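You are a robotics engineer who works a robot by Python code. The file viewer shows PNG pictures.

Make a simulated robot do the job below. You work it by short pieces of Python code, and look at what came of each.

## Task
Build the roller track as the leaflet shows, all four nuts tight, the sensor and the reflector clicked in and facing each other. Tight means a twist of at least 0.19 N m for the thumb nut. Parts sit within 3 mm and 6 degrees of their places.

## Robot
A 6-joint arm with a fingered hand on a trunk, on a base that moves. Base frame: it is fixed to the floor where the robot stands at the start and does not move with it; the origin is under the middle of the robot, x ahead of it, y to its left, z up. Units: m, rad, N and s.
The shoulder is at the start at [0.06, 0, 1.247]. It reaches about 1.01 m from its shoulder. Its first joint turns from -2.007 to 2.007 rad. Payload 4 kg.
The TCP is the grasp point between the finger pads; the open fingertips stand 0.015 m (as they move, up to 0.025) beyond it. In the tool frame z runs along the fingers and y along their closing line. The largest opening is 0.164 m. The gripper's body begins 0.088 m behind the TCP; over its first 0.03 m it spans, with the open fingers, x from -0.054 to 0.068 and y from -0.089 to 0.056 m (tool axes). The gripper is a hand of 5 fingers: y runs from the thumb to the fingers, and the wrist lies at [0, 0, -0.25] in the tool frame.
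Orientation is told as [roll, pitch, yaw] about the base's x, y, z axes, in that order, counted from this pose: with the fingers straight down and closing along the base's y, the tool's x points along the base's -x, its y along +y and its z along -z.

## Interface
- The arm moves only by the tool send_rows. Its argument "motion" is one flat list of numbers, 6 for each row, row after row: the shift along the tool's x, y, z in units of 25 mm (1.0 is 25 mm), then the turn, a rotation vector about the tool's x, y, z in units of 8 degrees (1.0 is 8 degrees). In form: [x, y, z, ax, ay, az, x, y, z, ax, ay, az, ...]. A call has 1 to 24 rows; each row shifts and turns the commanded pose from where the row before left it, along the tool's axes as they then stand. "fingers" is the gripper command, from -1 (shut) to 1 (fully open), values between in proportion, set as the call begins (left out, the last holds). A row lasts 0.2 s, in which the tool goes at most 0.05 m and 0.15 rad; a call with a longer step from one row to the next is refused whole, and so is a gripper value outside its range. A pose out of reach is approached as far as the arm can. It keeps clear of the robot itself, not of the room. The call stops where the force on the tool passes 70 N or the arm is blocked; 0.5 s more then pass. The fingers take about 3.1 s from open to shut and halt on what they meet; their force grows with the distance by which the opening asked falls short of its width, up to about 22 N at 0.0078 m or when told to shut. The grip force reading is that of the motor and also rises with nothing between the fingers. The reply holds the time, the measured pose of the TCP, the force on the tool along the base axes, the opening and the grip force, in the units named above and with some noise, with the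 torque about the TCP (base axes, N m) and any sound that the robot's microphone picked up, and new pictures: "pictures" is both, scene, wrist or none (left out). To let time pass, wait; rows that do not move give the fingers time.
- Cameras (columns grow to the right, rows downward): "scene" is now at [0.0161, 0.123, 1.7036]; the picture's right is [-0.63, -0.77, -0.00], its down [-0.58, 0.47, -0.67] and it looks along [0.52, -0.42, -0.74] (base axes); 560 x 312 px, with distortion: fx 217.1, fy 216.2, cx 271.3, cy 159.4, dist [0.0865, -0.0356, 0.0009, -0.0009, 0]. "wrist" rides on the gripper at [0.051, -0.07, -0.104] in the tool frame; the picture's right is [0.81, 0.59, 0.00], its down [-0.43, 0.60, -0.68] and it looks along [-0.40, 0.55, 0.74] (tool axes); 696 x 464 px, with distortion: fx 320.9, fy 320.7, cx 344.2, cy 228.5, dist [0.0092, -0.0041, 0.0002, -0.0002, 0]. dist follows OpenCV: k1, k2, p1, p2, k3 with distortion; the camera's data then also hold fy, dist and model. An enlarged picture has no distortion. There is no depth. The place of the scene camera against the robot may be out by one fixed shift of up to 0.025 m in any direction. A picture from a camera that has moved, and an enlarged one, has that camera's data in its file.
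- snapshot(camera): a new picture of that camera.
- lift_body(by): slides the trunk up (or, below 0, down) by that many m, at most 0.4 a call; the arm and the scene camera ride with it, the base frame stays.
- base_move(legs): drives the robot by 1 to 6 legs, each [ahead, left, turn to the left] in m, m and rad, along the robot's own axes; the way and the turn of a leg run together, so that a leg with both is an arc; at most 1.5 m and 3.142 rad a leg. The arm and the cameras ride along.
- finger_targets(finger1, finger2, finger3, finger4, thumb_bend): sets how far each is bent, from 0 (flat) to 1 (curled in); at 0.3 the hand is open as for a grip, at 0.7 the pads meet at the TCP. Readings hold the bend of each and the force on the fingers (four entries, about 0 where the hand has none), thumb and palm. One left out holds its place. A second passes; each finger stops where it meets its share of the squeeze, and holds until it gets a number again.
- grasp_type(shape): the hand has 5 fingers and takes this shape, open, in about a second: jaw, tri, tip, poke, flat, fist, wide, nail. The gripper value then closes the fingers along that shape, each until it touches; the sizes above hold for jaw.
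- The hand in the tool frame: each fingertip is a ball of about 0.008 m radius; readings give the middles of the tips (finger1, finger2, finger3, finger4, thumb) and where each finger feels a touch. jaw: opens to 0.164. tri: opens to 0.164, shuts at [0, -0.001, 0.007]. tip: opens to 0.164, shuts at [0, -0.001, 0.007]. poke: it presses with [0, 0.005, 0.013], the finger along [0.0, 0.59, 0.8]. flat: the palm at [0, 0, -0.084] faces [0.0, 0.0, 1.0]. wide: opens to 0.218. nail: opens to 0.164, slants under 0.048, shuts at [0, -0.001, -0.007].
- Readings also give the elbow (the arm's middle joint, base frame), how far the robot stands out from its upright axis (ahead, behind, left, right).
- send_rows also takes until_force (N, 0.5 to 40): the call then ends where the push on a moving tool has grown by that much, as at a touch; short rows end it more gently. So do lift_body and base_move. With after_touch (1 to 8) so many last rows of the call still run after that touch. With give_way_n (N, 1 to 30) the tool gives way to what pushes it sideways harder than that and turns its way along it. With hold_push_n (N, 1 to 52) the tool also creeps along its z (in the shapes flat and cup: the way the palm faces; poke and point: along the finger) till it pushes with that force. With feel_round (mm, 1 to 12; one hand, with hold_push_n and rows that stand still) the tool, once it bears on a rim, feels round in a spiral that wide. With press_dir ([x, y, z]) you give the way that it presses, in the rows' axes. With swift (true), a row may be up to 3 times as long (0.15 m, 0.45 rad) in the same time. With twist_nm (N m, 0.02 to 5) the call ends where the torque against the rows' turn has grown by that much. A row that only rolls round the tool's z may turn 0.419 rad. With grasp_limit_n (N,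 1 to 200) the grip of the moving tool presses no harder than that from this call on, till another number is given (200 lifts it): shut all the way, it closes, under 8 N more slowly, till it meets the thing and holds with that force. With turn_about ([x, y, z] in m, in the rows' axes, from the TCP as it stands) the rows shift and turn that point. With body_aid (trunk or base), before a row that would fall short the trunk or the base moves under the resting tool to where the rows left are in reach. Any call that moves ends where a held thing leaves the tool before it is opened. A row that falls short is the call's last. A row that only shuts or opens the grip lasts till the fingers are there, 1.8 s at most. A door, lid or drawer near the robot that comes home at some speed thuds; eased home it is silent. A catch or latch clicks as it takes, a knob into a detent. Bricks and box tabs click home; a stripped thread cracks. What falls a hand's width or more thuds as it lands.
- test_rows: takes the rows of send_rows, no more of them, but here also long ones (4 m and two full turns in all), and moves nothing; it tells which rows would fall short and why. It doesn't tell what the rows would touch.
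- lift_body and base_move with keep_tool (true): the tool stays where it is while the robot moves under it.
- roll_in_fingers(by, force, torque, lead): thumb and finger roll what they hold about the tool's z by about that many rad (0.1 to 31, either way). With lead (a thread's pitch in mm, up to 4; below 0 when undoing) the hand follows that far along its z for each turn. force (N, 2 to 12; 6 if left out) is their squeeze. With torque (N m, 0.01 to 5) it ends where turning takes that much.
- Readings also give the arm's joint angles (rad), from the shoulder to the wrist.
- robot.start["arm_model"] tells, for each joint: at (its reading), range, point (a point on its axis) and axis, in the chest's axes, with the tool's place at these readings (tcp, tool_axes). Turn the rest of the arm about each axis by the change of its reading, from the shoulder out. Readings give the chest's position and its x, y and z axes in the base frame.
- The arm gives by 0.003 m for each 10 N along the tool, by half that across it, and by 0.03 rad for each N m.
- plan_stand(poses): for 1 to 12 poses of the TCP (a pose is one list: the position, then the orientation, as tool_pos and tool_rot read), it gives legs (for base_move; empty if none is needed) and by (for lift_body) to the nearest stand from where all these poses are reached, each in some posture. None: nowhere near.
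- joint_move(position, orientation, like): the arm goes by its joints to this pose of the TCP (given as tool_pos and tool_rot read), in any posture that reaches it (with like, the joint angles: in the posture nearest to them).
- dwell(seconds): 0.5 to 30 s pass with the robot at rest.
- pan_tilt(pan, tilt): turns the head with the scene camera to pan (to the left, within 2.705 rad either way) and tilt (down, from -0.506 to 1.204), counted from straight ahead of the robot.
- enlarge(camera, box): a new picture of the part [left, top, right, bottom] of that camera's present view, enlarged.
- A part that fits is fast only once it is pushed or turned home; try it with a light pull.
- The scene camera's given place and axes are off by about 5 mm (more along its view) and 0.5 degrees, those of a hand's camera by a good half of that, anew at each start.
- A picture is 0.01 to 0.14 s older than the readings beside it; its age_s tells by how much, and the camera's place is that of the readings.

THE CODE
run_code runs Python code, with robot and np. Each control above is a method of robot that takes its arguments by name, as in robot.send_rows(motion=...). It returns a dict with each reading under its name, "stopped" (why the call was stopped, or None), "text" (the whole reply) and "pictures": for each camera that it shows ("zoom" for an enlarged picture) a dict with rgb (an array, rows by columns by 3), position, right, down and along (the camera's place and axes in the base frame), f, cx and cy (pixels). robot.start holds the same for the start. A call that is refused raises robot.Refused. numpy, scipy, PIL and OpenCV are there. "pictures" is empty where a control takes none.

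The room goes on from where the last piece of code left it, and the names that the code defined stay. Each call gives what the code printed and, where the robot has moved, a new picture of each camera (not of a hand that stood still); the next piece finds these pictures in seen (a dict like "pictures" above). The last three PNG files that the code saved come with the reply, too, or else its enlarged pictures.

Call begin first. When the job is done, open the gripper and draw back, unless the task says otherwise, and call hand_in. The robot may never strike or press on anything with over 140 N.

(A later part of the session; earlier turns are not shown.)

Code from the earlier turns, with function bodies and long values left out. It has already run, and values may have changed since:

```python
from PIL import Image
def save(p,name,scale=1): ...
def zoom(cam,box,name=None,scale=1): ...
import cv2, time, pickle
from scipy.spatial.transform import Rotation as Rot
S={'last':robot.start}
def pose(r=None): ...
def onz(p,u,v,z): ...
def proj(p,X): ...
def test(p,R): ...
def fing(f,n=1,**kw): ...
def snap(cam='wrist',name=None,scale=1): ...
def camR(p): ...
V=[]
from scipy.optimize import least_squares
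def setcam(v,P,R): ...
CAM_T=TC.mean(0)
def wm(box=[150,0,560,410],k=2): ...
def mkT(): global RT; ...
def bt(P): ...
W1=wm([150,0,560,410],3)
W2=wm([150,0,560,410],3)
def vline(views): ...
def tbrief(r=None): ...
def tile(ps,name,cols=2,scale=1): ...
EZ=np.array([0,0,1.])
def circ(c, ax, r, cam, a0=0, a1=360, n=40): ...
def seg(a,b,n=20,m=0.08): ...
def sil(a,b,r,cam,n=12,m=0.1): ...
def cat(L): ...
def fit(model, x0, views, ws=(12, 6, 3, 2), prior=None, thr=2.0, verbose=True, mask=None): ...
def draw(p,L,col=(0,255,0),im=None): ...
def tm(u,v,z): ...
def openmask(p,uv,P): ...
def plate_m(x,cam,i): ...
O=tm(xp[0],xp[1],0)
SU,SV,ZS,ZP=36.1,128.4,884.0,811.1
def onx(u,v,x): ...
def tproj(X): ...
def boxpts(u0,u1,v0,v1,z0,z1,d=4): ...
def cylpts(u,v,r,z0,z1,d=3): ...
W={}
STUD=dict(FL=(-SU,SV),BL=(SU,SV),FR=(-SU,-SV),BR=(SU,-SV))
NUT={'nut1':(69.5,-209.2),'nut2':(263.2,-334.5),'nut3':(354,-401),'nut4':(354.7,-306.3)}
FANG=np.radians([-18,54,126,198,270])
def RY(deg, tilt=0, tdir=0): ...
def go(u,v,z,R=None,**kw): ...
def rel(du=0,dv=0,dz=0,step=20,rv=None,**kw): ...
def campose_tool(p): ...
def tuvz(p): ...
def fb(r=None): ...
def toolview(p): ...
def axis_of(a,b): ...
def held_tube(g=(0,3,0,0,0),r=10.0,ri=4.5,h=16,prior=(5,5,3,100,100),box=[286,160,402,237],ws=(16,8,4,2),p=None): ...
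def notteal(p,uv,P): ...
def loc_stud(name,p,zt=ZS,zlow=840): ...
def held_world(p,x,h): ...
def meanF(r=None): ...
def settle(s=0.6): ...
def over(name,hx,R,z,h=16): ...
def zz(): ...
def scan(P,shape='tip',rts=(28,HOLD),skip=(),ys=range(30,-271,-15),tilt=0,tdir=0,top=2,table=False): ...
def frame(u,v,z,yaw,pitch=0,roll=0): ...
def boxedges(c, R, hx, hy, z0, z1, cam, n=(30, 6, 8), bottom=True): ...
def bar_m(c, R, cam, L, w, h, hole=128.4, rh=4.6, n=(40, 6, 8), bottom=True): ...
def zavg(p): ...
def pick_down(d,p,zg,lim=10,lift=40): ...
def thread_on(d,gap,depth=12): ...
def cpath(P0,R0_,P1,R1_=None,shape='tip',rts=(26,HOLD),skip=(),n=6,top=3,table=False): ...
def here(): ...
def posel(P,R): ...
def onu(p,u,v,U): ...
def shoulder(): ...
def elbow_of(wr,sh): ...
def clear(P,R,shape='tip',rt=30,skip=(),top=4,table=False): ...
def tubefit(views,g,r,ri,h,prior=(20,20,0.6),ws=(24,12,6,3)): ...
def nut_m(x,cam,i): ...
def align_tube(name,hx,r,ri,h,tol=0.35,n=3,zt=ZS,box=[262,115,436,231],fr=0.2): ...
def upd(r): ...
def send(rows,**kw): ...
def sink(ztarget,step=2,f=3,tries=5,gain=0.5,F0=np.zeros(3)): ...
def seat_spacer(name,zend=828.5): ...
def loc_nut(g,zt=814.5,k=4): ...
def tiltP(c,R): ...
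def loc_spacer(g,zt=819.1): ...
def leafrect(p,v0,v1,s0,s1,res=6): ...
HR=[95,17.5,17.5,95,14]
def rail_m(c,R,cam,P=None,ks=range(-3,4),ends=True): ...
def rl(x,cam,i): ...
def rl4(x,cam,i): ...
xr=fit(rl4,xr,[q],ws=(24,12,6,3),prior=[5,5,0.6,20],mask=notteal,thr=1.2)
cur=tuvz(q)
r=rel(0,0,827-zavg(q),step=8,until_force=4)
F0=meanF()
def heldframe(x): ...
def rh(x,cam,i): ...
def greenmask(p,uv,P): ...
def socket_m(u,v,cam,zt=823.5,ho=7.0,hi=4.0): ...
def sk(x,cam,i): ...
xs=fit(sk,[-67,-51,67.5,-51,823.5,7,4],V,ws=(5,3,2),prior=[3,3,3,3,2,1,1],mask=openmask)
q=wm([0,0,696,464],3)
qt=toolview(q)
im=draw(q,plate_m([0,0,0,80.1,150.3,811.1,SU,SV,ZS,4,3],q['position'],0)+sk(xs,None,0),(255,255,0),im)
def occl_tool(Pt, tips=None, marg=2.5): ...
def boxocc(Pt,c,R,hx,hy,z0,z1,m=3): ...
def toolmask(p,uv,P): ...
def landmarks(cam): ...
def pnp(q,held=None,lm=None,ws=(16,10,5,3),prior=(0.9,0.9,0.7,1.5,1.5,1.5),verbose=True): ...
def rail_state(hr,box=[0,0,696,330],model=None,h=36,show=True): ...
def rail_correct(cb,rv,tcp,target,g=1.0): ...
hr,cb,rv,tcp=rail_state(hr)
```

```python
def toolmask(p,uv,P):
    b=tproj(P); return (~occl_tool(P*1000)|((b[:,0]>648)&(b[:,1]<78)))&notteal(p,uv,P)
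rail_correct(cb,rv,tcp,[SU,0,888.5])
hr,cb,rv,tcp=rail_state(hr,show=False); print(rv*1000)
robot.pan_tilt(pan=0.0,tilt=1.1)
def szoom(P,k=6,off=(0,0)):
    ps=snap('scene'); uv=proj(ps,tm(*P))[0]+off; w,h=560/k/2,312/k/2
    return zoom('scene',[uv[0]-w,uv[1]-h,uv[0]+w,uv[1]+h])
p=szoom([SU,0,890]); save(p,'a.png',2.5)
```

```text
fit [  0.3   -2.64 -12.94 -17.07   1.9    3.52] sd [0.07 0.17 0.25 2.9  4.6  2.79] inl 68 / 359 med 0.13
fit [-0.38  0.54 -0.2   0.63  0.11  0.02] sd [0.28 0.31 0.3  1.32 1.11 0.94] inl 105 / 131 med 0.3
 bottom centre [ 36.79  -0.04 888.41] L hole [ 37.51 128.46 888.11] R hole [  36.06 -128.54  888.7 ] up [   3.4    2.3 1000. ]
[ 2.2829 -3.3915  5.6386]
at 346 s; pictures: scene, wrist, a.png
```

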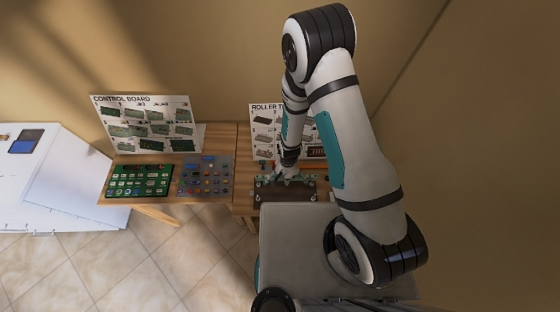

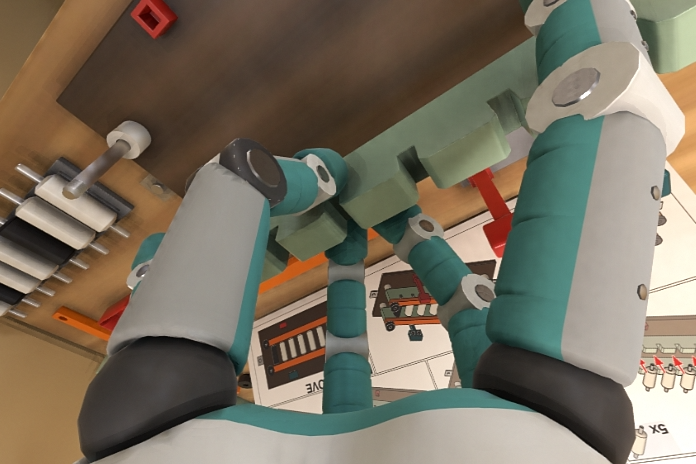

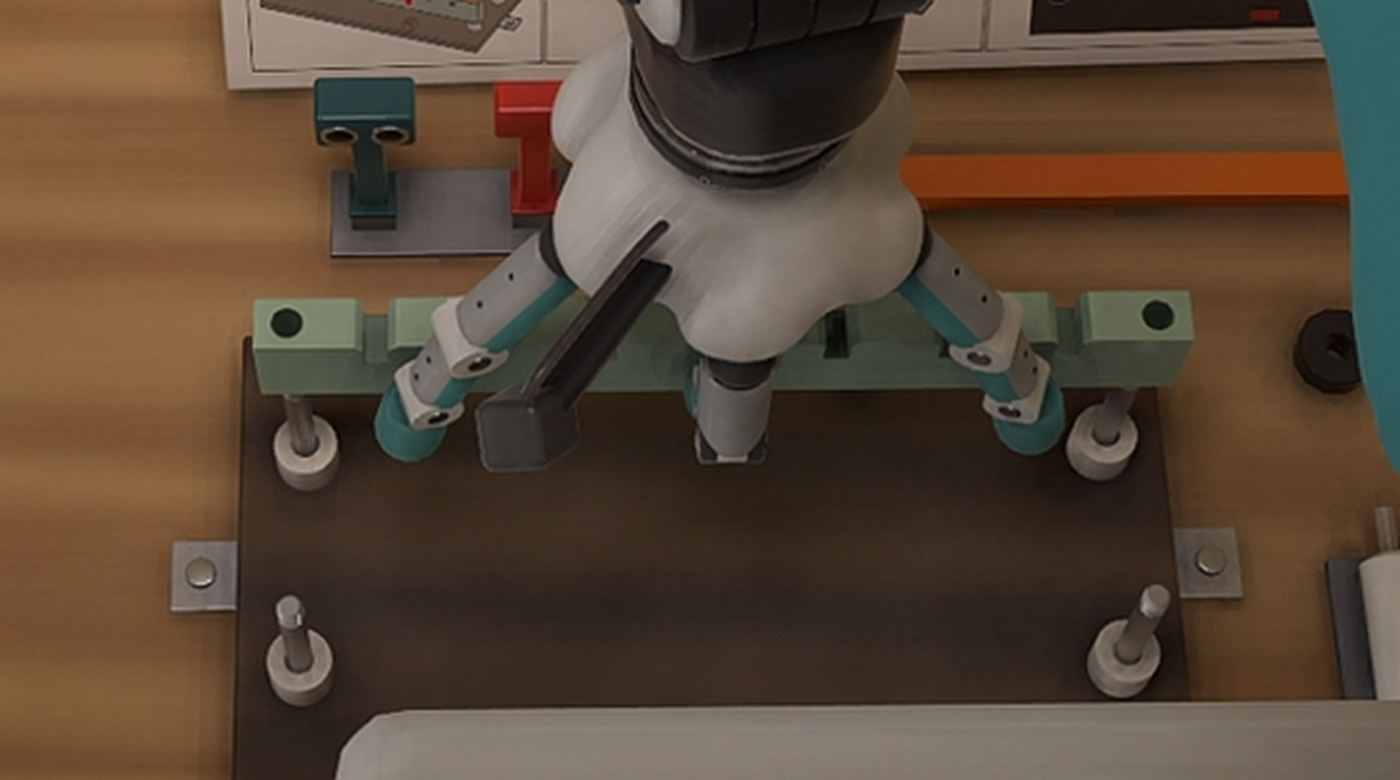

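```python
def scene_fix(p,x0=None,lm=None,ws=(30,16,8,4,2)):
    o=np.array(p['position'],float); lm=lm or landmarks
    P0,T0=cat(lm(o))
    def m(x,cam,i):
        dR=Rot.from_rotvec(np.array(x[3:])/1000).as_matrix()
        return [((P0-o-np.array(x[:3])/1000)@dR+o,T0@dR)]
    x=fit(m,np.zeros(6) if x0 is None else x0,[p],ws=ws,prior=(8,8,8,8,8,8))
    q2=dict(p); setcam(q2,o+x[:3]/1000,Rot.from_rotvec(x[3:]/1000).as_matrix()@Rot.from_matrix(camR(p)).as_matrix()); q2['lm']=[(P0,T0)]
    return q2,x
# start from hand-picked stud tops
def f0(x):
    o=np.array(p['position'],float); q2=dict(p); setcam(q2,o+x[:3]/1000,Rot.from_rotvec(x[3:]/1000).as_matrix()@camR(p))
    return np.r_[(proj(q2,[tm(-SU,SV,884),tm(-SU,-SV,884),tm(80,150.3,811.1)])-np.array([[290,606],[1156,596],[244,338]])/2.5).ravel(),x/8]
x0=least_squares(f0,np.zeros(6)).x
q2,SX=scene_fix(p,x0,ws=(5,3,2))
def holes_scene(q2,zt,g=(SU,0,0)):
    def m(x,cam,i):
        c,R=frame(x[0],x[1],zt,x[2]+1570.796)
        L=[circ(c+R@np.array([s*0.1285,0,0]),EZ,0.0046,cam,n=24) for s in(1,-1)]
        return L
    x=fit(m,g,[q2],ws=(5,3,2),prior=(5,5,30)); print(' scene: L hole u',round(x[0]-128.5*x[2]/1000,2),'R hole u',round(x[0]+128.5*x[2]/1000,2),'v',round(x[1],2))
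    return x,draw(q2,m(x,q2['position'],0)+q2['lm'])
x,im=holes_scene(q2,cb[2]+36); Image.fromarray(cv2.resize(im,None,fx=2,fy=2)).save('a.png')
```

```text
fit [-4.    2.47 -6.26  6.03  0.09 -9.55] sd [4.45 3.41 1.8  3.21 4.65 2.15] inl 233 / 496 med 0.2
fit [36.65 -0.35 -3.2 ] sd [0.4  0.41 3.12] inl 48 / 48 med 0.3
 scene: L hole u 37.06 R hole u 36.24 v -0.35
at 346 s; pictures: a.png
```

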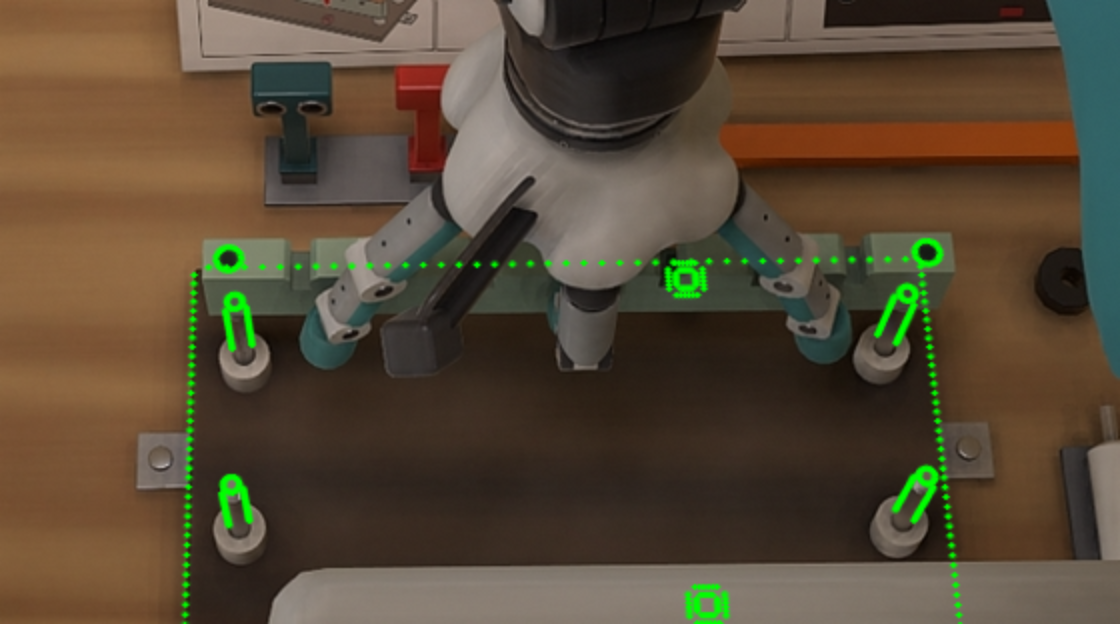

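```python
def meanFT(n=6):
    F=[];T=[]
    for i in range(n):
        r=robot.dwell(seconds=0.5); S['last']=r; F.append(r['mean force']); T.append(r['wrist_torque'])
    return np.mean(F,0)@RT,np.mean(T,0)@RT
Fa,Ta=meanFT(); print(Fa,Ta)
rel(-0.6,0.1,0); z0=zz()
r=rel(0,0,-12,step=1.5,until_force=2.5); F,T=meanFT(); print(zz()-z0,F-Fa,T-Ta)
hr2,cb,rv,tcp=rail_state(hr,show=False)
p=szoom([SU,0,890]); save(p,'a.png',2)
```

```text
[ 0.0299 -0.0455 -1.23  ] [ 0.0029 -0.0164 -0.0067]
-11.600000000000136 [-0.0411  0.2551  0.4117] [-0.0001  0.0203  0.    ]
fit [  0.23  -2.02 -13.11   3.76   6.59   3.23] sd [0.07 0.18 0.26 3.47 4.14 2.61] inl 61 / 359 med 0.14
fit [ 0.11  0.23 -0.65  0.85 -0.08  0.19] sd [0.27 0.28 0.28 1.28 1.09 0.93] inl 106 / 136 med 0.27
 bottom centre [ 36.19  -0.21 876.97] L hole [ 36.84 128.29 877.56] R hole [  35.54 -128.7   876.37] up [ 24.8  -4.8 999.7]
at 356 s; pictures: scene, wrist, a.png
```

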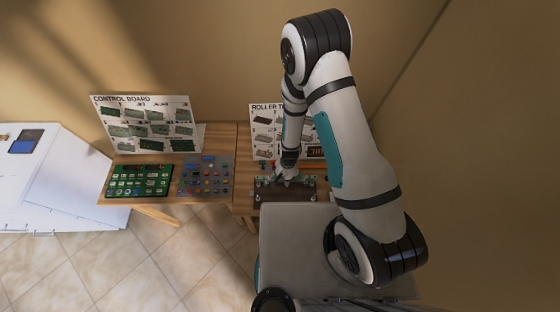

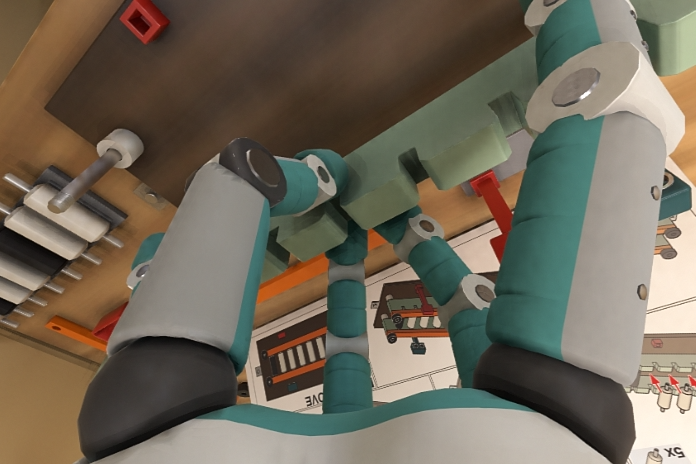

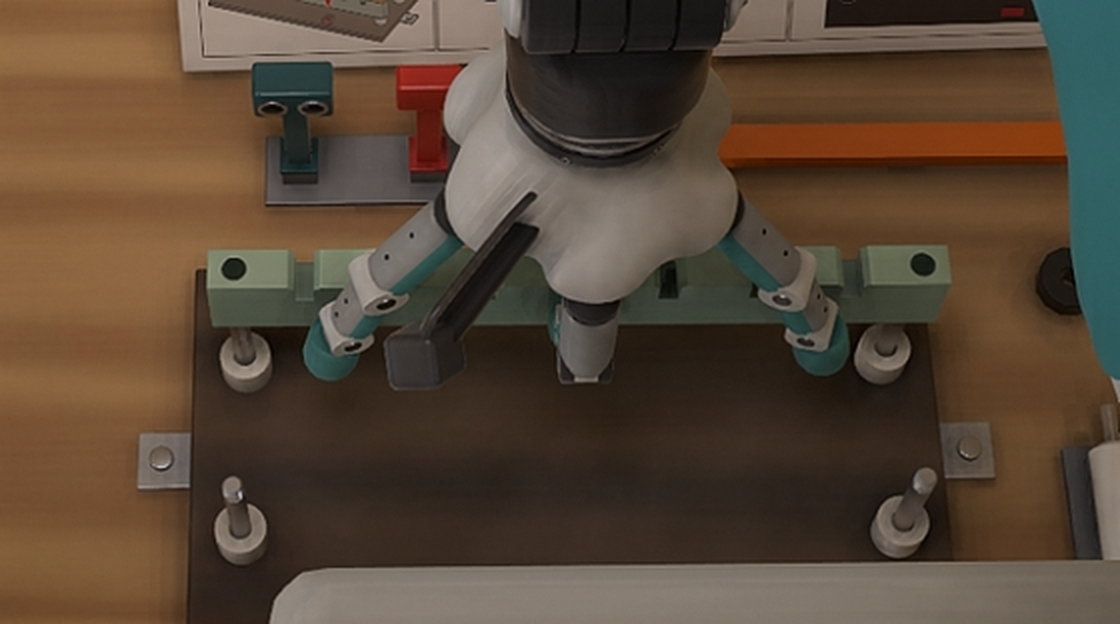

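```python
hr=hr2
rv2=np.array([0,rv[1]*0.7,0]); rail_correct(cb,rv2,tcp,[SU,0,cb[2]-1])
r=rel(0,0,-24,step=3,until_force=4); F,T=meanFT(3); print(F-Fa,T-Ta)
hr,cb,rv,tcp=rail_state(hr,show=False)
assert not r['stopped']
r=rel(0,0,826-cb[2],step=3,until_force=4); F,T=meanFT(3); print(F-Fa,T-Ta)
hr,cb,rv,tcp=rail_state(hr,show=False)
p=szoom([SU,0,860]); save(p,'a.png',2)
```

```text
[-0.1631  0.1881  0.4   ] [ 0.0141  0.016  -0.0133]
fit [  0.21  -2.08 -13.03   2.63  13.05  -1.4 ] sd [0.06 0.21 0.3  3.15 4.32 2.69] inl 65 / 359 med 0.13
fit [-0.17 -0.69 -1.38  0.83 -0.68 -0.55] sd [0.23 0.23 0.26 1.28 1.05 0.87] inl 108 / 139 med 0.36
 bottom centre [ 36.14   0.35 851.27] L hole [ 36.16 128.84 852.41] R hole [  36.12 -128.15  850.13] up [  7.5  -8.9 999.9]
  STOP: stopped in row 9: the force on the tool changed by as much a
[0.4493 1.7227 0.3467] [0.0203 0.0001 0.02  ]
fit [  0.41  -2.25 -13.08  -1.05   7.13  -3.17] sd [0.06 0.15 0.23 3.05 4.03 2.24] inl 63 / 359 med 0.13
fit [-0.34 -0.99 -0.89 -0.06 -0.94 -1.52] sd [0.28 0.31 0.41 1.36 1.34 1.15] inl 62 / 107 med 0.47
 bottom centre [ 36.37  -2.22 829.84] L hole [ 36.3  126.28 830.12] R hole [  36.44 -130.72  829.55] up [   3.9   -2.2 1000. ]
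at 366 s; pictures: scene, wrist, a.png
```

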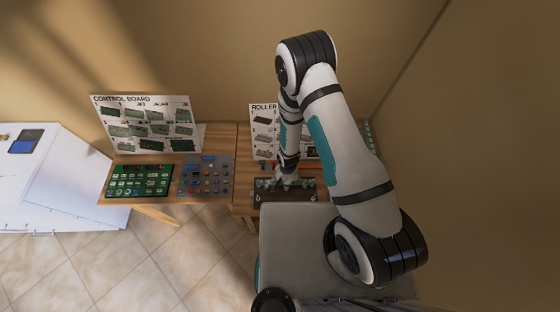

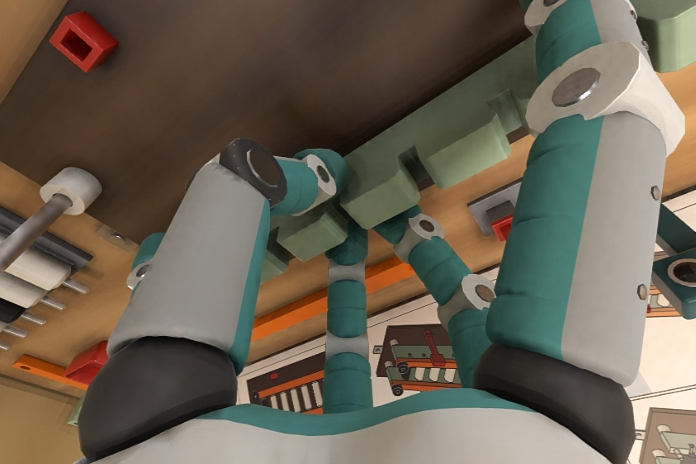

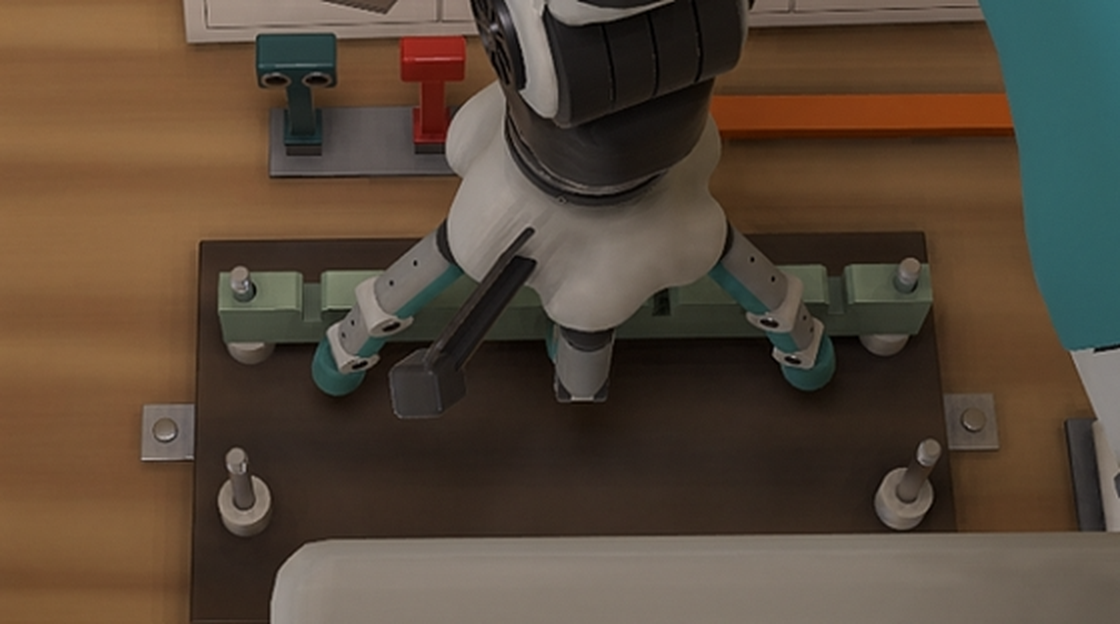

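```python
rel(0.1,0.7,0); z0=zz(); r=rel(0,0,-6,step=1,until_force=4); F,T=meanFT(3); print(zz()-z0,F-Fa,T-Ta); tbrief()
fing(-0.5); rel(0,0,75,step=10); settle()
q=wm([150,0,560,330],3); q2=pnp(q)
def rl6(x,cam,i):
    c,R=frame(x[0],x[1],x[2],x[3]+1570.796,x[4],x[5]); return rail_m(c,R,cam)
def handmask(p,uv,P):
    t,R=campose_tool(p); return ~occl_tool((P-t)@R*1000)&notteal(p,uv,P)
xb=fit(rl6,[SU,0,863.1,0,0,0],[q2],prior=[2,2,3,5,10,20],mask=handmask,thr=1.2)
Image.fromarray(draw(q2,rl6(xb,q2['position'],0))).save('a.png')
W['railB']=boxpts(SU-8,SU+8,-138.5,138.5,827,863,3)
```

```text
STOP: stopped in row 4: the force on the tool changed by as much a
-1.1000000000001364 [0.3449 0.7876 1.84  ] [ 0.0166 -0.0174  0.02  ]
t 369.1 uvz [ 38.   -0.2 851.3] rot [-0.003, -0.004, -1.743] F [0.1, 0.5, 0.6] T [0.02, -0.06, 0.02] w 0.0138 g 17.9
fit [-0.14 -0.74 -0.51 -0.43  0.32  0.34] sd [0.35 0.32 0.26 1.31 1.33 1.02] inl 81 / 92 med 0.43
fit [ 36.11  -0.26 864.09  -1.26  -0.06  15.82] sd [0.19 0.12 0.5  2.86 7.1  3.22] inl 114 / 347 med 0.18
at 373 s; pictures: scene, wrist, a.png
```

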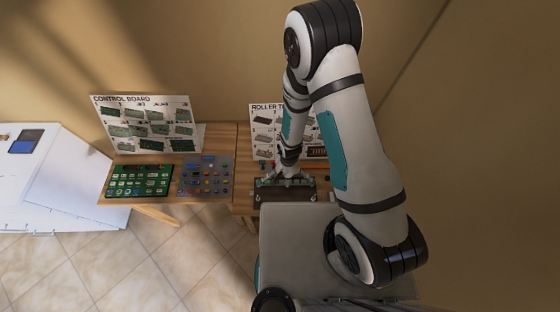

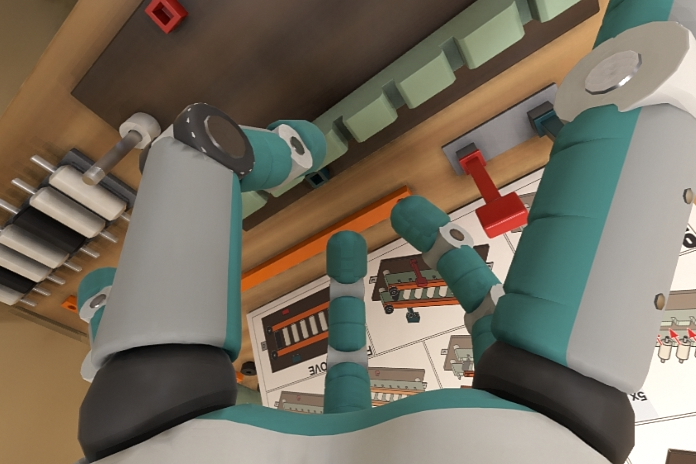

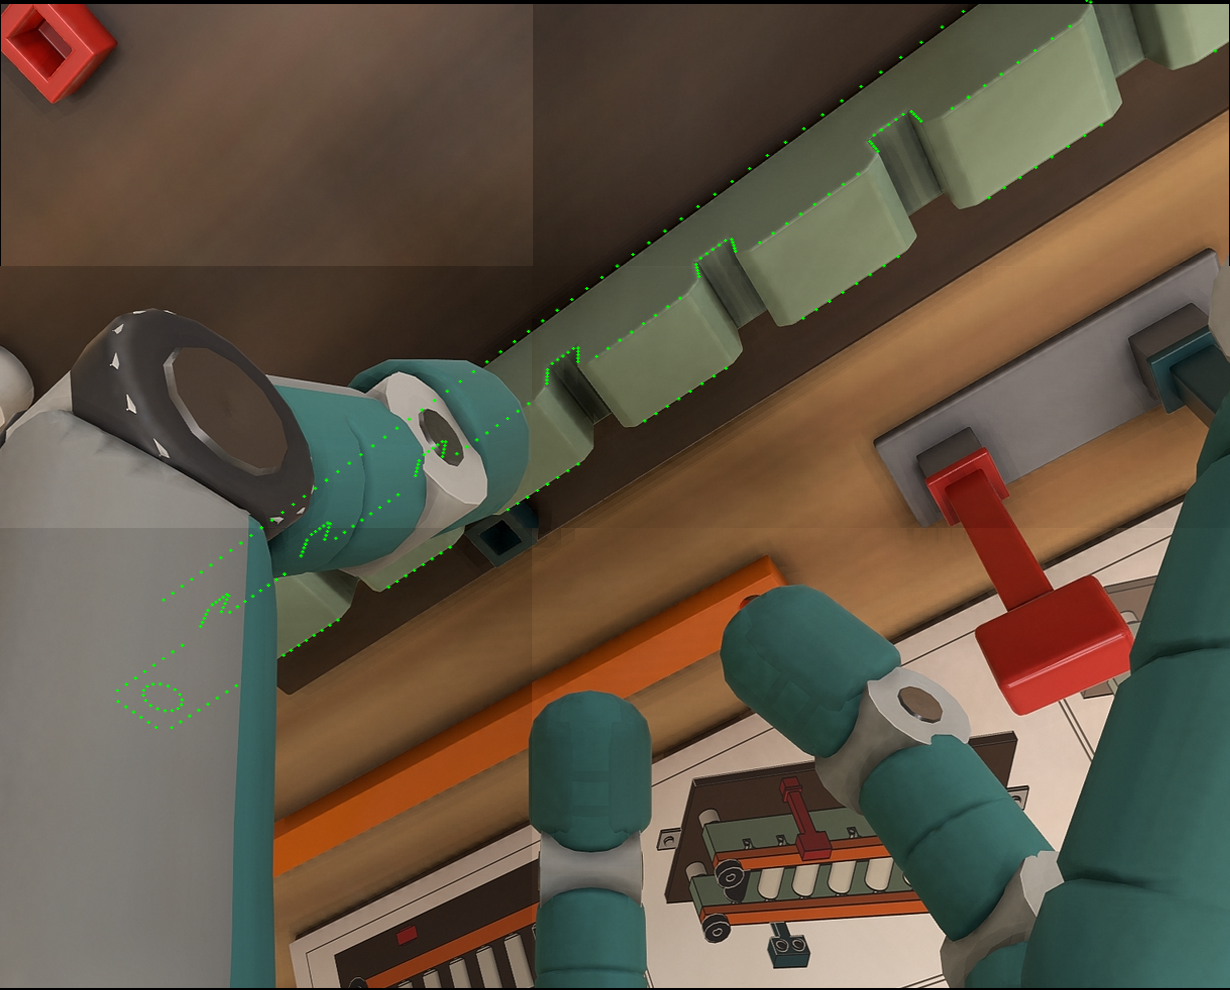

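```python
rel(0,0,40); upd(robot.grasp_type(shape='jaw')); fing(0.3)
go(60,-200,980,RY(-70)); go(150,-395,960,RY(-60),step=0.03); settle()
D1=wm([150,150,450,400],2)
go(100,-330,1000,RY(-80),step=0.03); settle()
D2=wm([150,150,450,400],2)
def enh(p):
    g=p['rgb'].astype(np.float32); g=(g-cv2.GaussianBlur(g,(0,0),25))*4+128; return np.clip(g,0,255).astype(np.uint8)
ims=[]
for p in(D1,D2):
    im=enh(p)
    for (U,V_),col in[((465,-517),(255,0,0)),((450,-500),(0,0,255))]: im=draw(p,[seg(tm(U,V_,810),tm(U,V_,1100),14)],col,im)
    ims.append(im)
tile(ims,'a.png')
```

```text
at 384 s; pictures: scene, wrist, a.png
```

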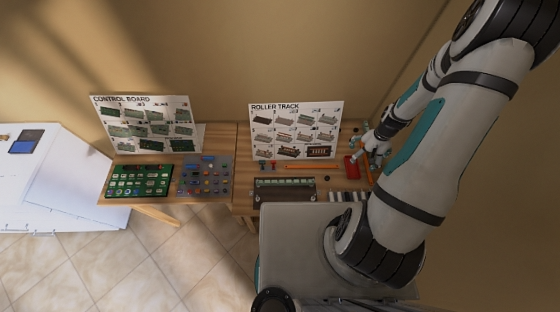

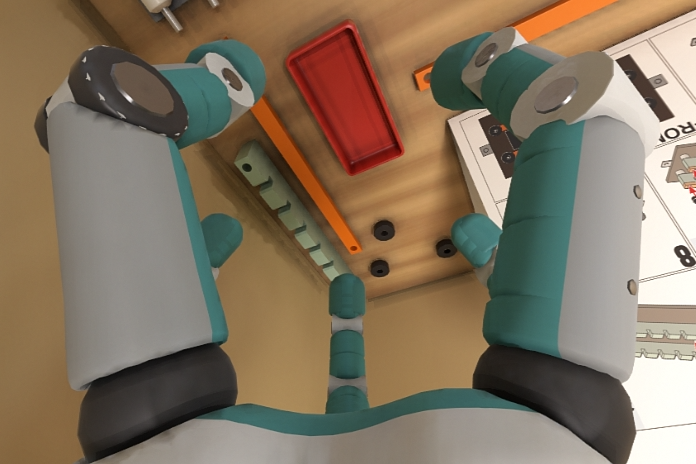

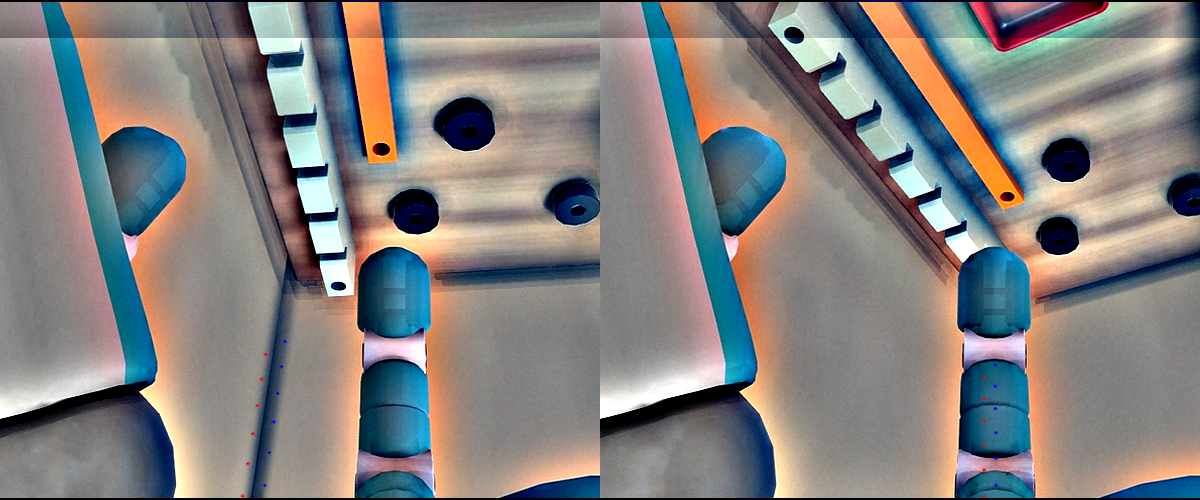

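```python
for ss in [[(W1,416,1220),(W1,445,980),(D1,263,420),(D1,251,490),(D1,274,350)],[(W2,312,1200),(W2,370,980),(D1,263,420),(D1,251,490),(D1,274,350)]]: print(vline(ss))
def cm(x,cam,i): return [seg(tm(x[0],x[1],800),tm(x[0],x[1],960),60)]
xc=fit(cm,[458,-508],[W1,W2,D1],ws=(10,6,4),prior=(30,30),thr=0.3,mask=notteal)
tile([draw(p,cm(xc,None,0),(255,0,0),enh(p))[y0:y0+350,x0:x0+300] for p,x0,y0 in[(W1,300,870),(W2,220,870),(D1,120,150)]],'a.png',3)
def rl4(x,cam,i):
    c,R=frame(*x[:4]); return rail_m(c,R,cam)
xR=fit(rl4,[256.5,-452,839.1,0],[W1,W2,D1,D2],ws=(12,6,3),prior=[5,5,0.6,20],mask=notteal,thr=1.2)
```

```text
(array([ 0.4473, -0.506 ,  0.    ]), array([ 0.    , -0.    , -0.0002,  0.0006, -0.0004]))
(array([ 0.4435, -0.5048,  0.    ]), array([-0.0009,  0.0009, -0.0002,  0.0006, -0.0004]))
fit [ 467.   -510.72] sd [1.35 0.58] inl 116 / 180 med 0.47
fit [ 255.17 -451.11  838.55   -2.88] sd [0.23 0.13 0.29 0.8 ] inl 565 / 1430 med 1.03
at 384 s; pictures: a.png
```

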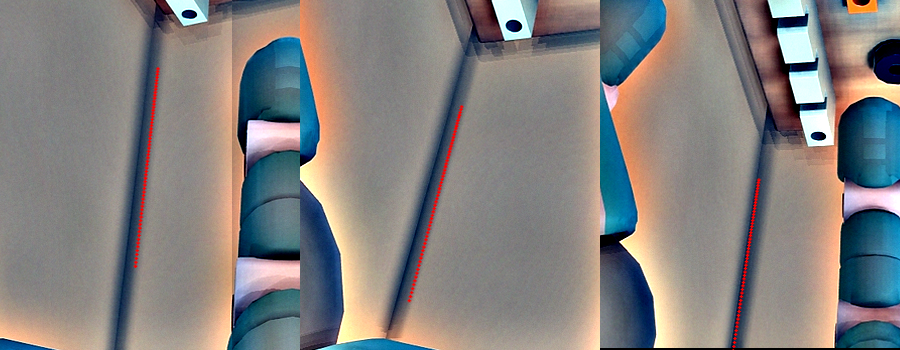

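```python
W['nut3']=cylpts(*NUT['nut3'],13.5,803,815)
for tilt in(8,10,12,14):
    for zc in(826,828):
        R=RY(-180,tilt,90); P=tiltP([255.2,-451,zc],R); print(tilt,zc,cpath(P,R,P+RT.T@R@[0,0,-45],None,'tip',(24,HR),skip=('railR',),top=4))
R=RY(-180,12,90); print(test(tm(255,-451,835),R).split('\n')[0])
```

```text
8 826 [(0.7, 'wallR', 'f2.0'), (1.4, 'nut3', 'f1.2'), (2.0, 'bar2', 'f4.2'), (32.8, 'tray', 'f4.2')]
8 828 [(0.7, 'wallR', 'f2.0'), (2.8, 'nut3', 'f1.2'), (4.0, 'bar2', 'f4.2'), (33.3, 'tray', 'f4.2')]
10 826 [(0.9, 'nut3', 'f1.2'), (1.0, 'bar2', 'f4.2'), (2.7, 'wallR', 'f2.0'), (32.1, 'tray', 'f4.2')]
10 828 [(2.2, 'nut3', 'f1.2'), (2.7, 'wallR', 'f2.0'), (3.0, 'bar2', 'f4.2'), (32.7, 'tray', 'f4.2')]
12 826 [(-0.0, 'bar2', 'f4.2'), (0.5, 'nut3', 'f1.2'), (4.9, 'wallR', 'f2.0'), (31.6, 'tray', 'f4.2')]
12 828 [(1.7, 'nut3', 'f1.2'), (2.0, 'bar2', 'f4.2'), (4.9, 'wallR', 'f2.0'), (32.0, 'tray', 'f4.2')]
14 826 [(-1.0, 'bar2', 'f4.2'), (0.2, 'nut3', 'f1.2'), (7.0, 'wallR', 'f2.0'), (31.1, 'tray', 'f4.2')]
14 828 [(1.0, 'bar2', 'f4.2'), (1.2, 'nut3', 'f1.2'), (7.0, 'wallR', 'f2.0'), (31.5, 'tray', 'f4.2')]
every row is in reach
at 384 s; pictures: scene, wrist
```

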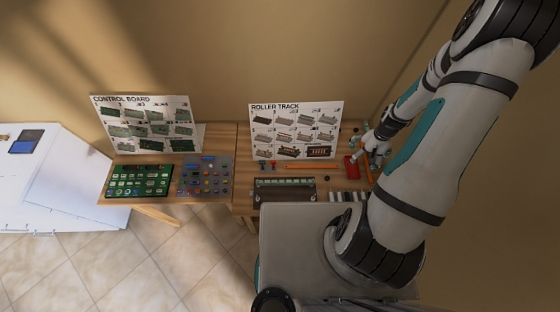

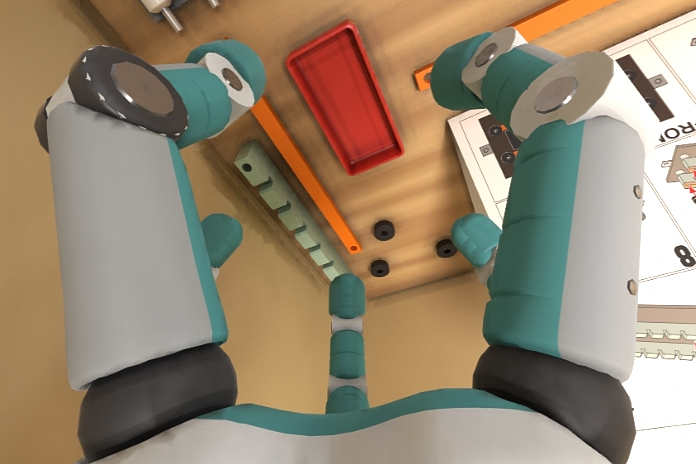

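```python
R5=RY(-180,12,90); P5=tiltP([255.2,-451,826],R5); Pa=P5+RT.T@R5@[0,0,-40]
go(100,-330,1000,RY(-180)); upd(robot.grasp_type(shape='tip')); fing(-0.57); fb()
print(cpath(here(),pose()[1],[200,-410,940],R5,'tip',(25,)),cpath([200,-410,940],R5,Pa,R5,'tip',(25,)))
go(200,-410,940,R5,step=0.025); go(Pa[0],Pa[1]+12,Pa[2]+10,R5,step=0.02); r=go(*Pa,R5,step=0.005,until_force=3); settle(0.8); tbrief(); fb()
q=wm([235,40,540,330],3)
xr=fit(rl4,xR,[q],ws=(16,10,6,3),prior=[3,3,0.6,5],mask=handmask,thr=1.2); print(tuvz(q),here(),Pa)
Image.fromarray(draw(q,rl4(xr,q['position'],0))).save('a.png')
```

```text
w 0.0367 g 0.1 ff [0.0, 0.1, 0.1, 0.0, 0.0, 0.0] tips [[111.8, -35.5, -9.8], [14.0, 18.9, 5.6], [-12.9, 18.0, 6.0], [-108.6, -35.2, -6.5], [-0.4, -25.5, 5.7]]
[(44.1, 'wallR', 'f2.0'), (49.9, 'leaflet', 'cam'), (91.6, 'railR', 'f2.2')] [(12.7, 'wallR', 'f2.0'), (22.4, 'railR', 'f3.2'), (39.9, 'bar2', 'f5.2')]
t 396.3 uvz [ 256.4 -440.   871.7] rot [0.209, -0.005, 2.971] F [-0.5, 0.6, 0.4] T [0.01, -0.04, 0.01] w 0.0355 g 0.1
w 0.0355 g 0.1 ff [0.0, 0.0, 0.0, 0.0, 0.0, 0.0] tips [[112.5, -36.9, -10.9], [15.4, 20.6, 6.9], [-14.8, 21.1, 6.1], [-109.5, -34.8, -8.0], [-0.4, -25.9, 6.2]]
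fit [ 255.78 -450.15  837.96    1.19] sd [0.09 0.25 0.3  1.44] inl 83 / 353 med 0.35
[ 255.0325 -439.8205  870.9128] [ 256.3908 -440.0394  871.7   ] [ 255.2    -441.3321  871.4839]
at 396 s; pictures: scene, wrist, a.png
```

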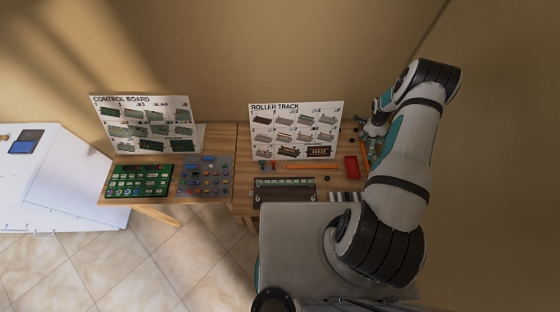

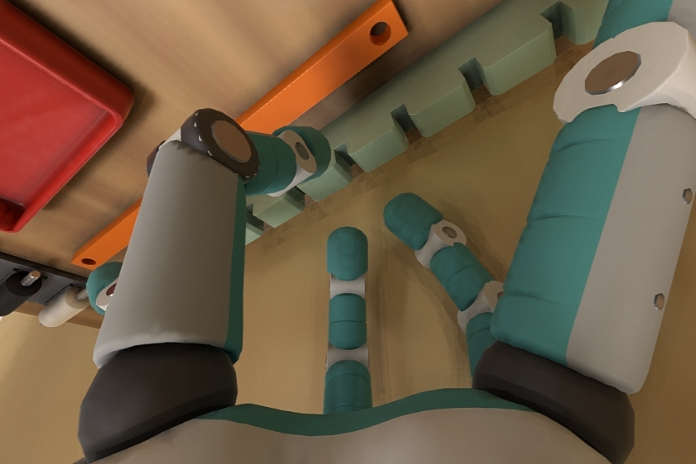

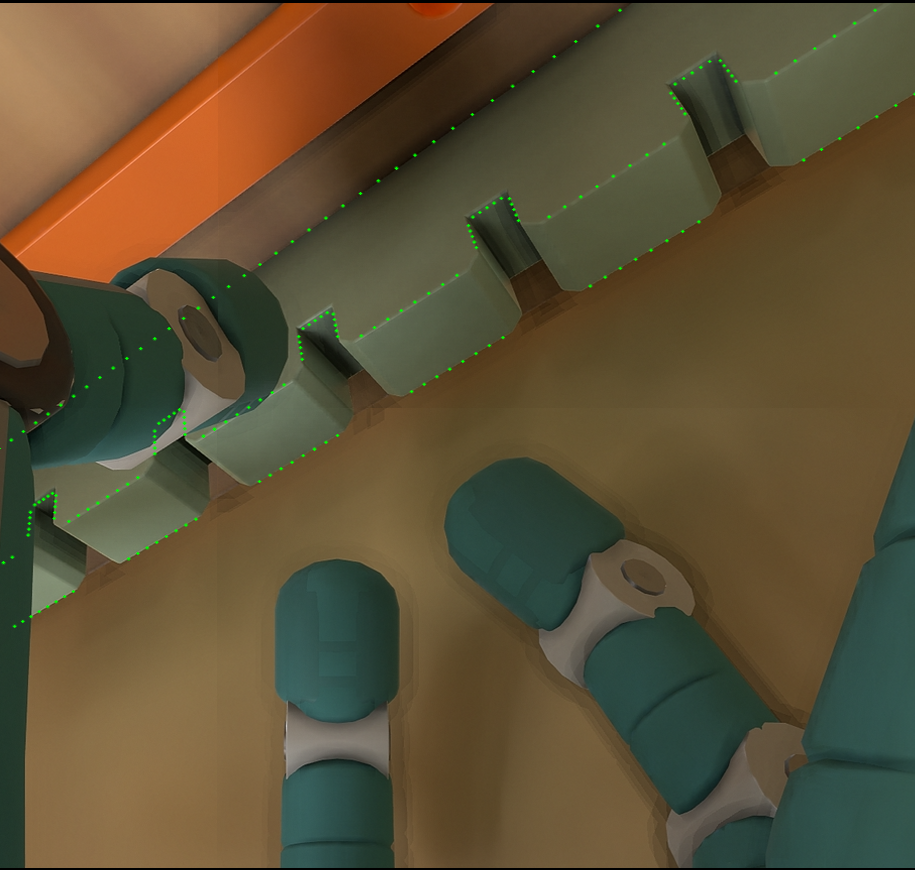

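```python
tgt=tiltP([xr[0],xr[1]-0.3,826],R5); dd=tgt-tuvz(q); dd[2]=tgt[2]-zavg(q); print(dd)
r=rel(*dd,step=4,until_force=3); settle(); tbrief(); print(meanF()); assert not r['stopped']
fing(-1,grasp_limit_n=14); send([[0]*6]*3); fb(); print(meanF())
rel(0,2,12,step=3); rel(0,14,25,step=5); settle(1); print(meanF()); tbrief(); fb()
del W['railR']
q=wm([150,0,696,330],3); qt=toolview(q)
hr=fit(rh,[0,-2,-7,210,0,0],[qt],ws=(30,20,12,6,3),prior=[3,4,3,100,20,20],mask=toolmask,thr=1.2)
Image.fromarray(draw(qt,rh(hr,qt['position'],0))).save('a.png')
```

```text
[  0.7487  -9.2734 -38.9484]
t 399.5 uvz [ 254.9 -451.6  832.7] rot [0.209, -0.005, 2.971] F [-0.1, 0.1, 0.1] T [-0.01, -0.04, 0.0] w 0.0355 g 0.1
[ 0.2553 -0.0672 -0.12  ]
w 0.015 g 13.6 ff [0.0, 7.2, 5.9, 0.0, 13.1, 0.1] tips [[93.9, -28.9, 2.7], [6.5, 11.0, 6.3], [-7.5, 11.0, 5.9], [-92.3, -29.9, 3.5], [-0.8, -16.1, 6.1]]
[-0.0861 -0.147   0.12  ]
[-0.2035  0.1777 -0.63  ]
t 405.9 uvz [ 254.8 -432.5  868.9] rot [0.209, -0.005, 2.971] F [0.5, 0.2, -0.8] T [0.04, 0.05, 0.01] w 0.0148 g 14.1
w 0.0148 g 14.1 ff [0.0, 7.7, 7.2, 0.0, 15.0, 0.0] tips [[89.4, -28.7, 4.8], [8.2, 11.9, 6.3], [-7.5, 11.0, 5.9], [-89.0, -28.9, 4.3], [0.5, -16.1, 6.7]]
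fit [ 0.38 -2.28 -7.49 81.35  0.57 -8.07] sd [0.09 0.38 0.55 3.68 8.09 6.03] inl 60 / 359 med 0.19
at 406 s; pictures: scene, wrist, a.png
```

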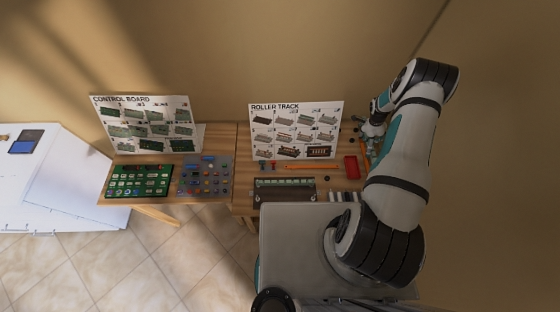

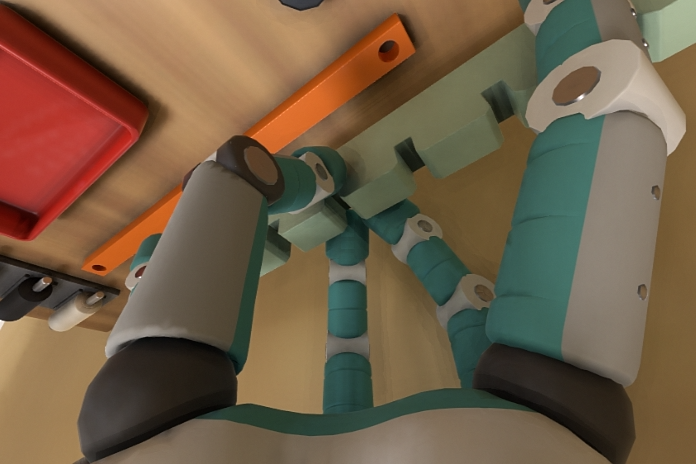

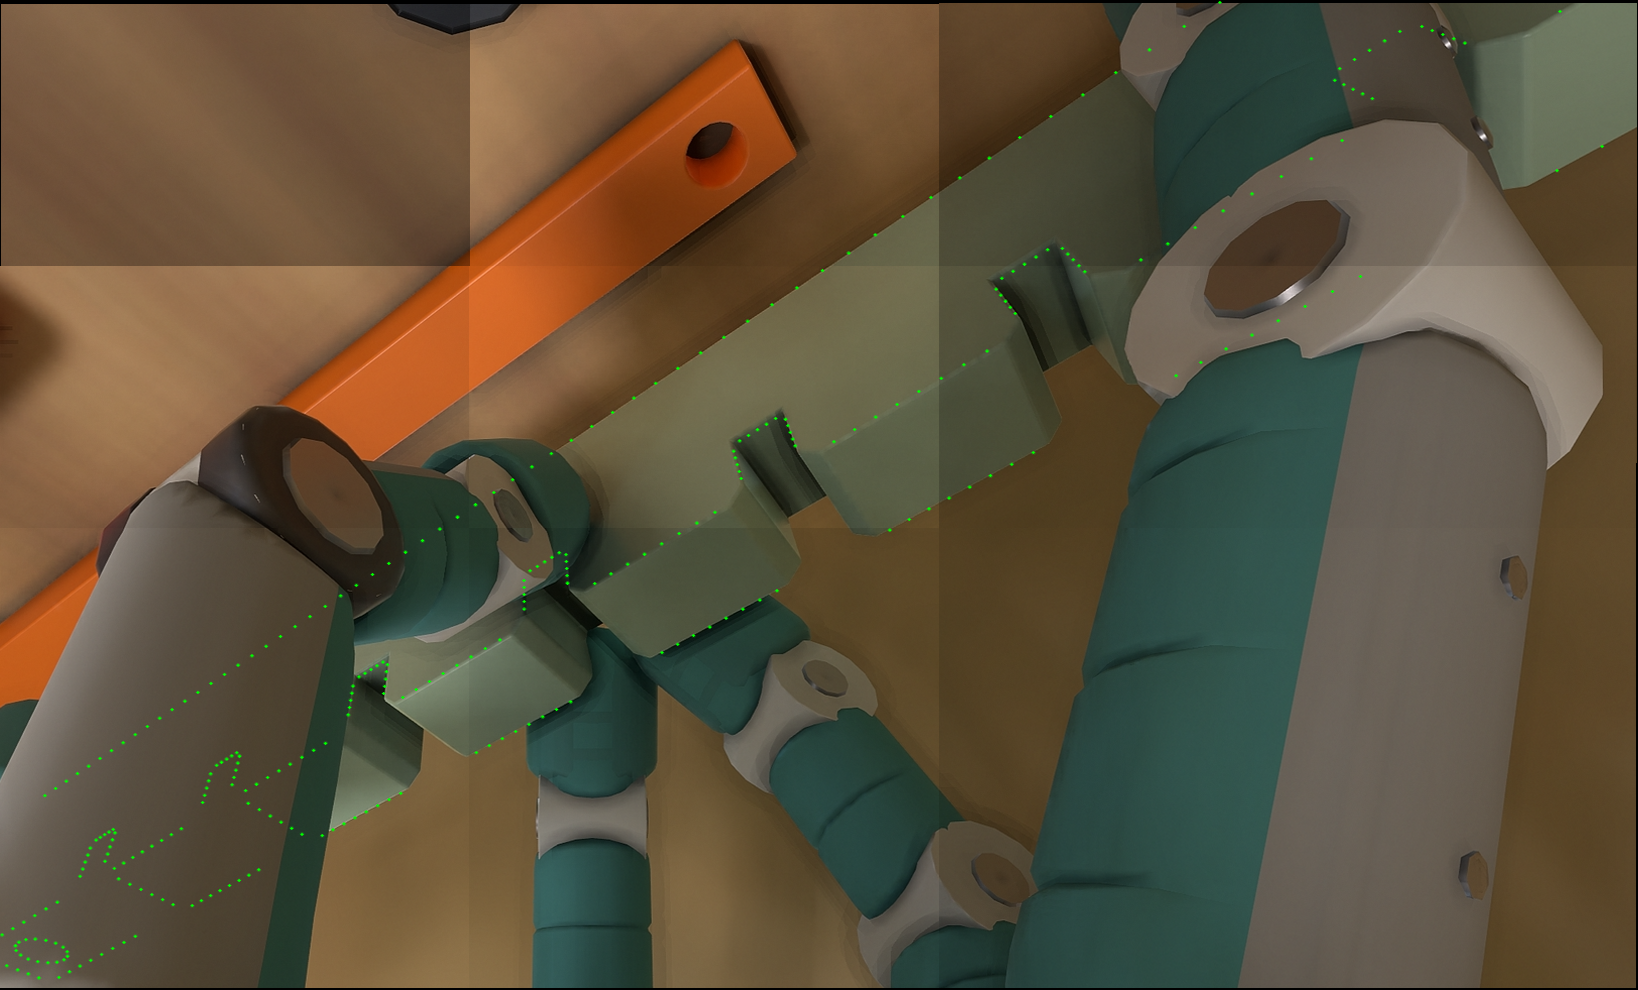

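```python
fing(-1,grasp_limit_n=18)
go(245,-410,955,RY(-180,5,90),step=0.015); go(20,-310,955,RY(-180,5,90),step=0.02); go(0,-130,955,RY(-90,4.5,180),step=0.02,astep=0.08); go(-SU,0,945,RY(-90,4.5,180),step=0.02); fb()
S['zlow'].update(BL=866,BR=866)
def worldocc(P,cam,boxes):
    Pl=(P-O)@RT*1000; o=bt(cam)*1000; d=Pl-o; oc=np.zeros(len(P),bool)
    for lo,hi in boxes:
        with np.errstate(divide='ignore',invalid='ignore'):
            t0=(np.array(lo)-o)/d; t1=(np.array(hi)-o)/d
        tn=np.minimum(t0,t1).max(1); tf=np.maximum(t0,t1).min(1); oc|=(tn<tf)&(tn<1)
    return oc
S['boxes']=[((SU-10,-140,825),(SU+10,140,865))]
landmarks0=landmarks
def landmarks(cam):
    P,T=cat(landmarks0(cam)); l=bt(cam)*1000; Pl=(P-O)@RT*1000
    # plate edges whose side face looks at the camera are better seen than their top edge: drop those seen from outside at a flat angle
    keep=~worldocc(P,cam,S['boxes'])
    return [(P[keep],T[keep])]
hr,cb,rv,tcp=rail_state(hr,box=[0,0,696,400]); print(rv*1000)
```

```text
>> out of reach, approached as far as the arm can: row 8 (row 8: joint 6 at its end (1 is at the shoulder); short by 0.01 m and 0.087 rad)
  STOP: 
  >> out of reach, approached as far as the arm can: row 2 (row 2: joint 6 at its end (1 is at the shoulder); short by 0.02 m and 0.087 rad)
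  STOP: 
w 0.0151 g 17.8 ff [0.1, 10.3, 8.4, 0.0, 18.6, 0.1] tips [[89.4, -28.7, 4.8], [8.2, 11.9, 6.3], [-7.5, 11.0, 5.9], [-89.0, -28.9, 4.3], [0.2, -15.2, 6.1]]
fit [ 0.4  -1.97 -7.54 76.48  5.84 -4.42] sd [0.08 0.32 0.45 3.74 7.67 5.76] inl 61 / 359 med 0.14
numpy/_core/fromnumeric.py:3860: RuntimeWarning: Mean of empty slice.
  return _methods._mean(a, axis=axis, dtype=dtype,
numpy/_core/_methods.py:144: RuntimeWarning: invalid value encountered in scalar divide
  ret = ret.dtype.type(ret / rcount)
fit [0. 0. 0. 0. 0. 0.] sd [0.9 0.9 0.7 1.5 1.5 1.5] inl 0 / 0 med nan
 bottom centre [   9.82 -225.87  927.62] L hole [ 113.77 -150.39  924.99] R hole [ -94.14 -301.36  930.25] up [ 19.5   8.  999.8]
[ 16.5666 -14.3227 942.7934]
at 415 s; pictures: scene, wrist, a.png
```

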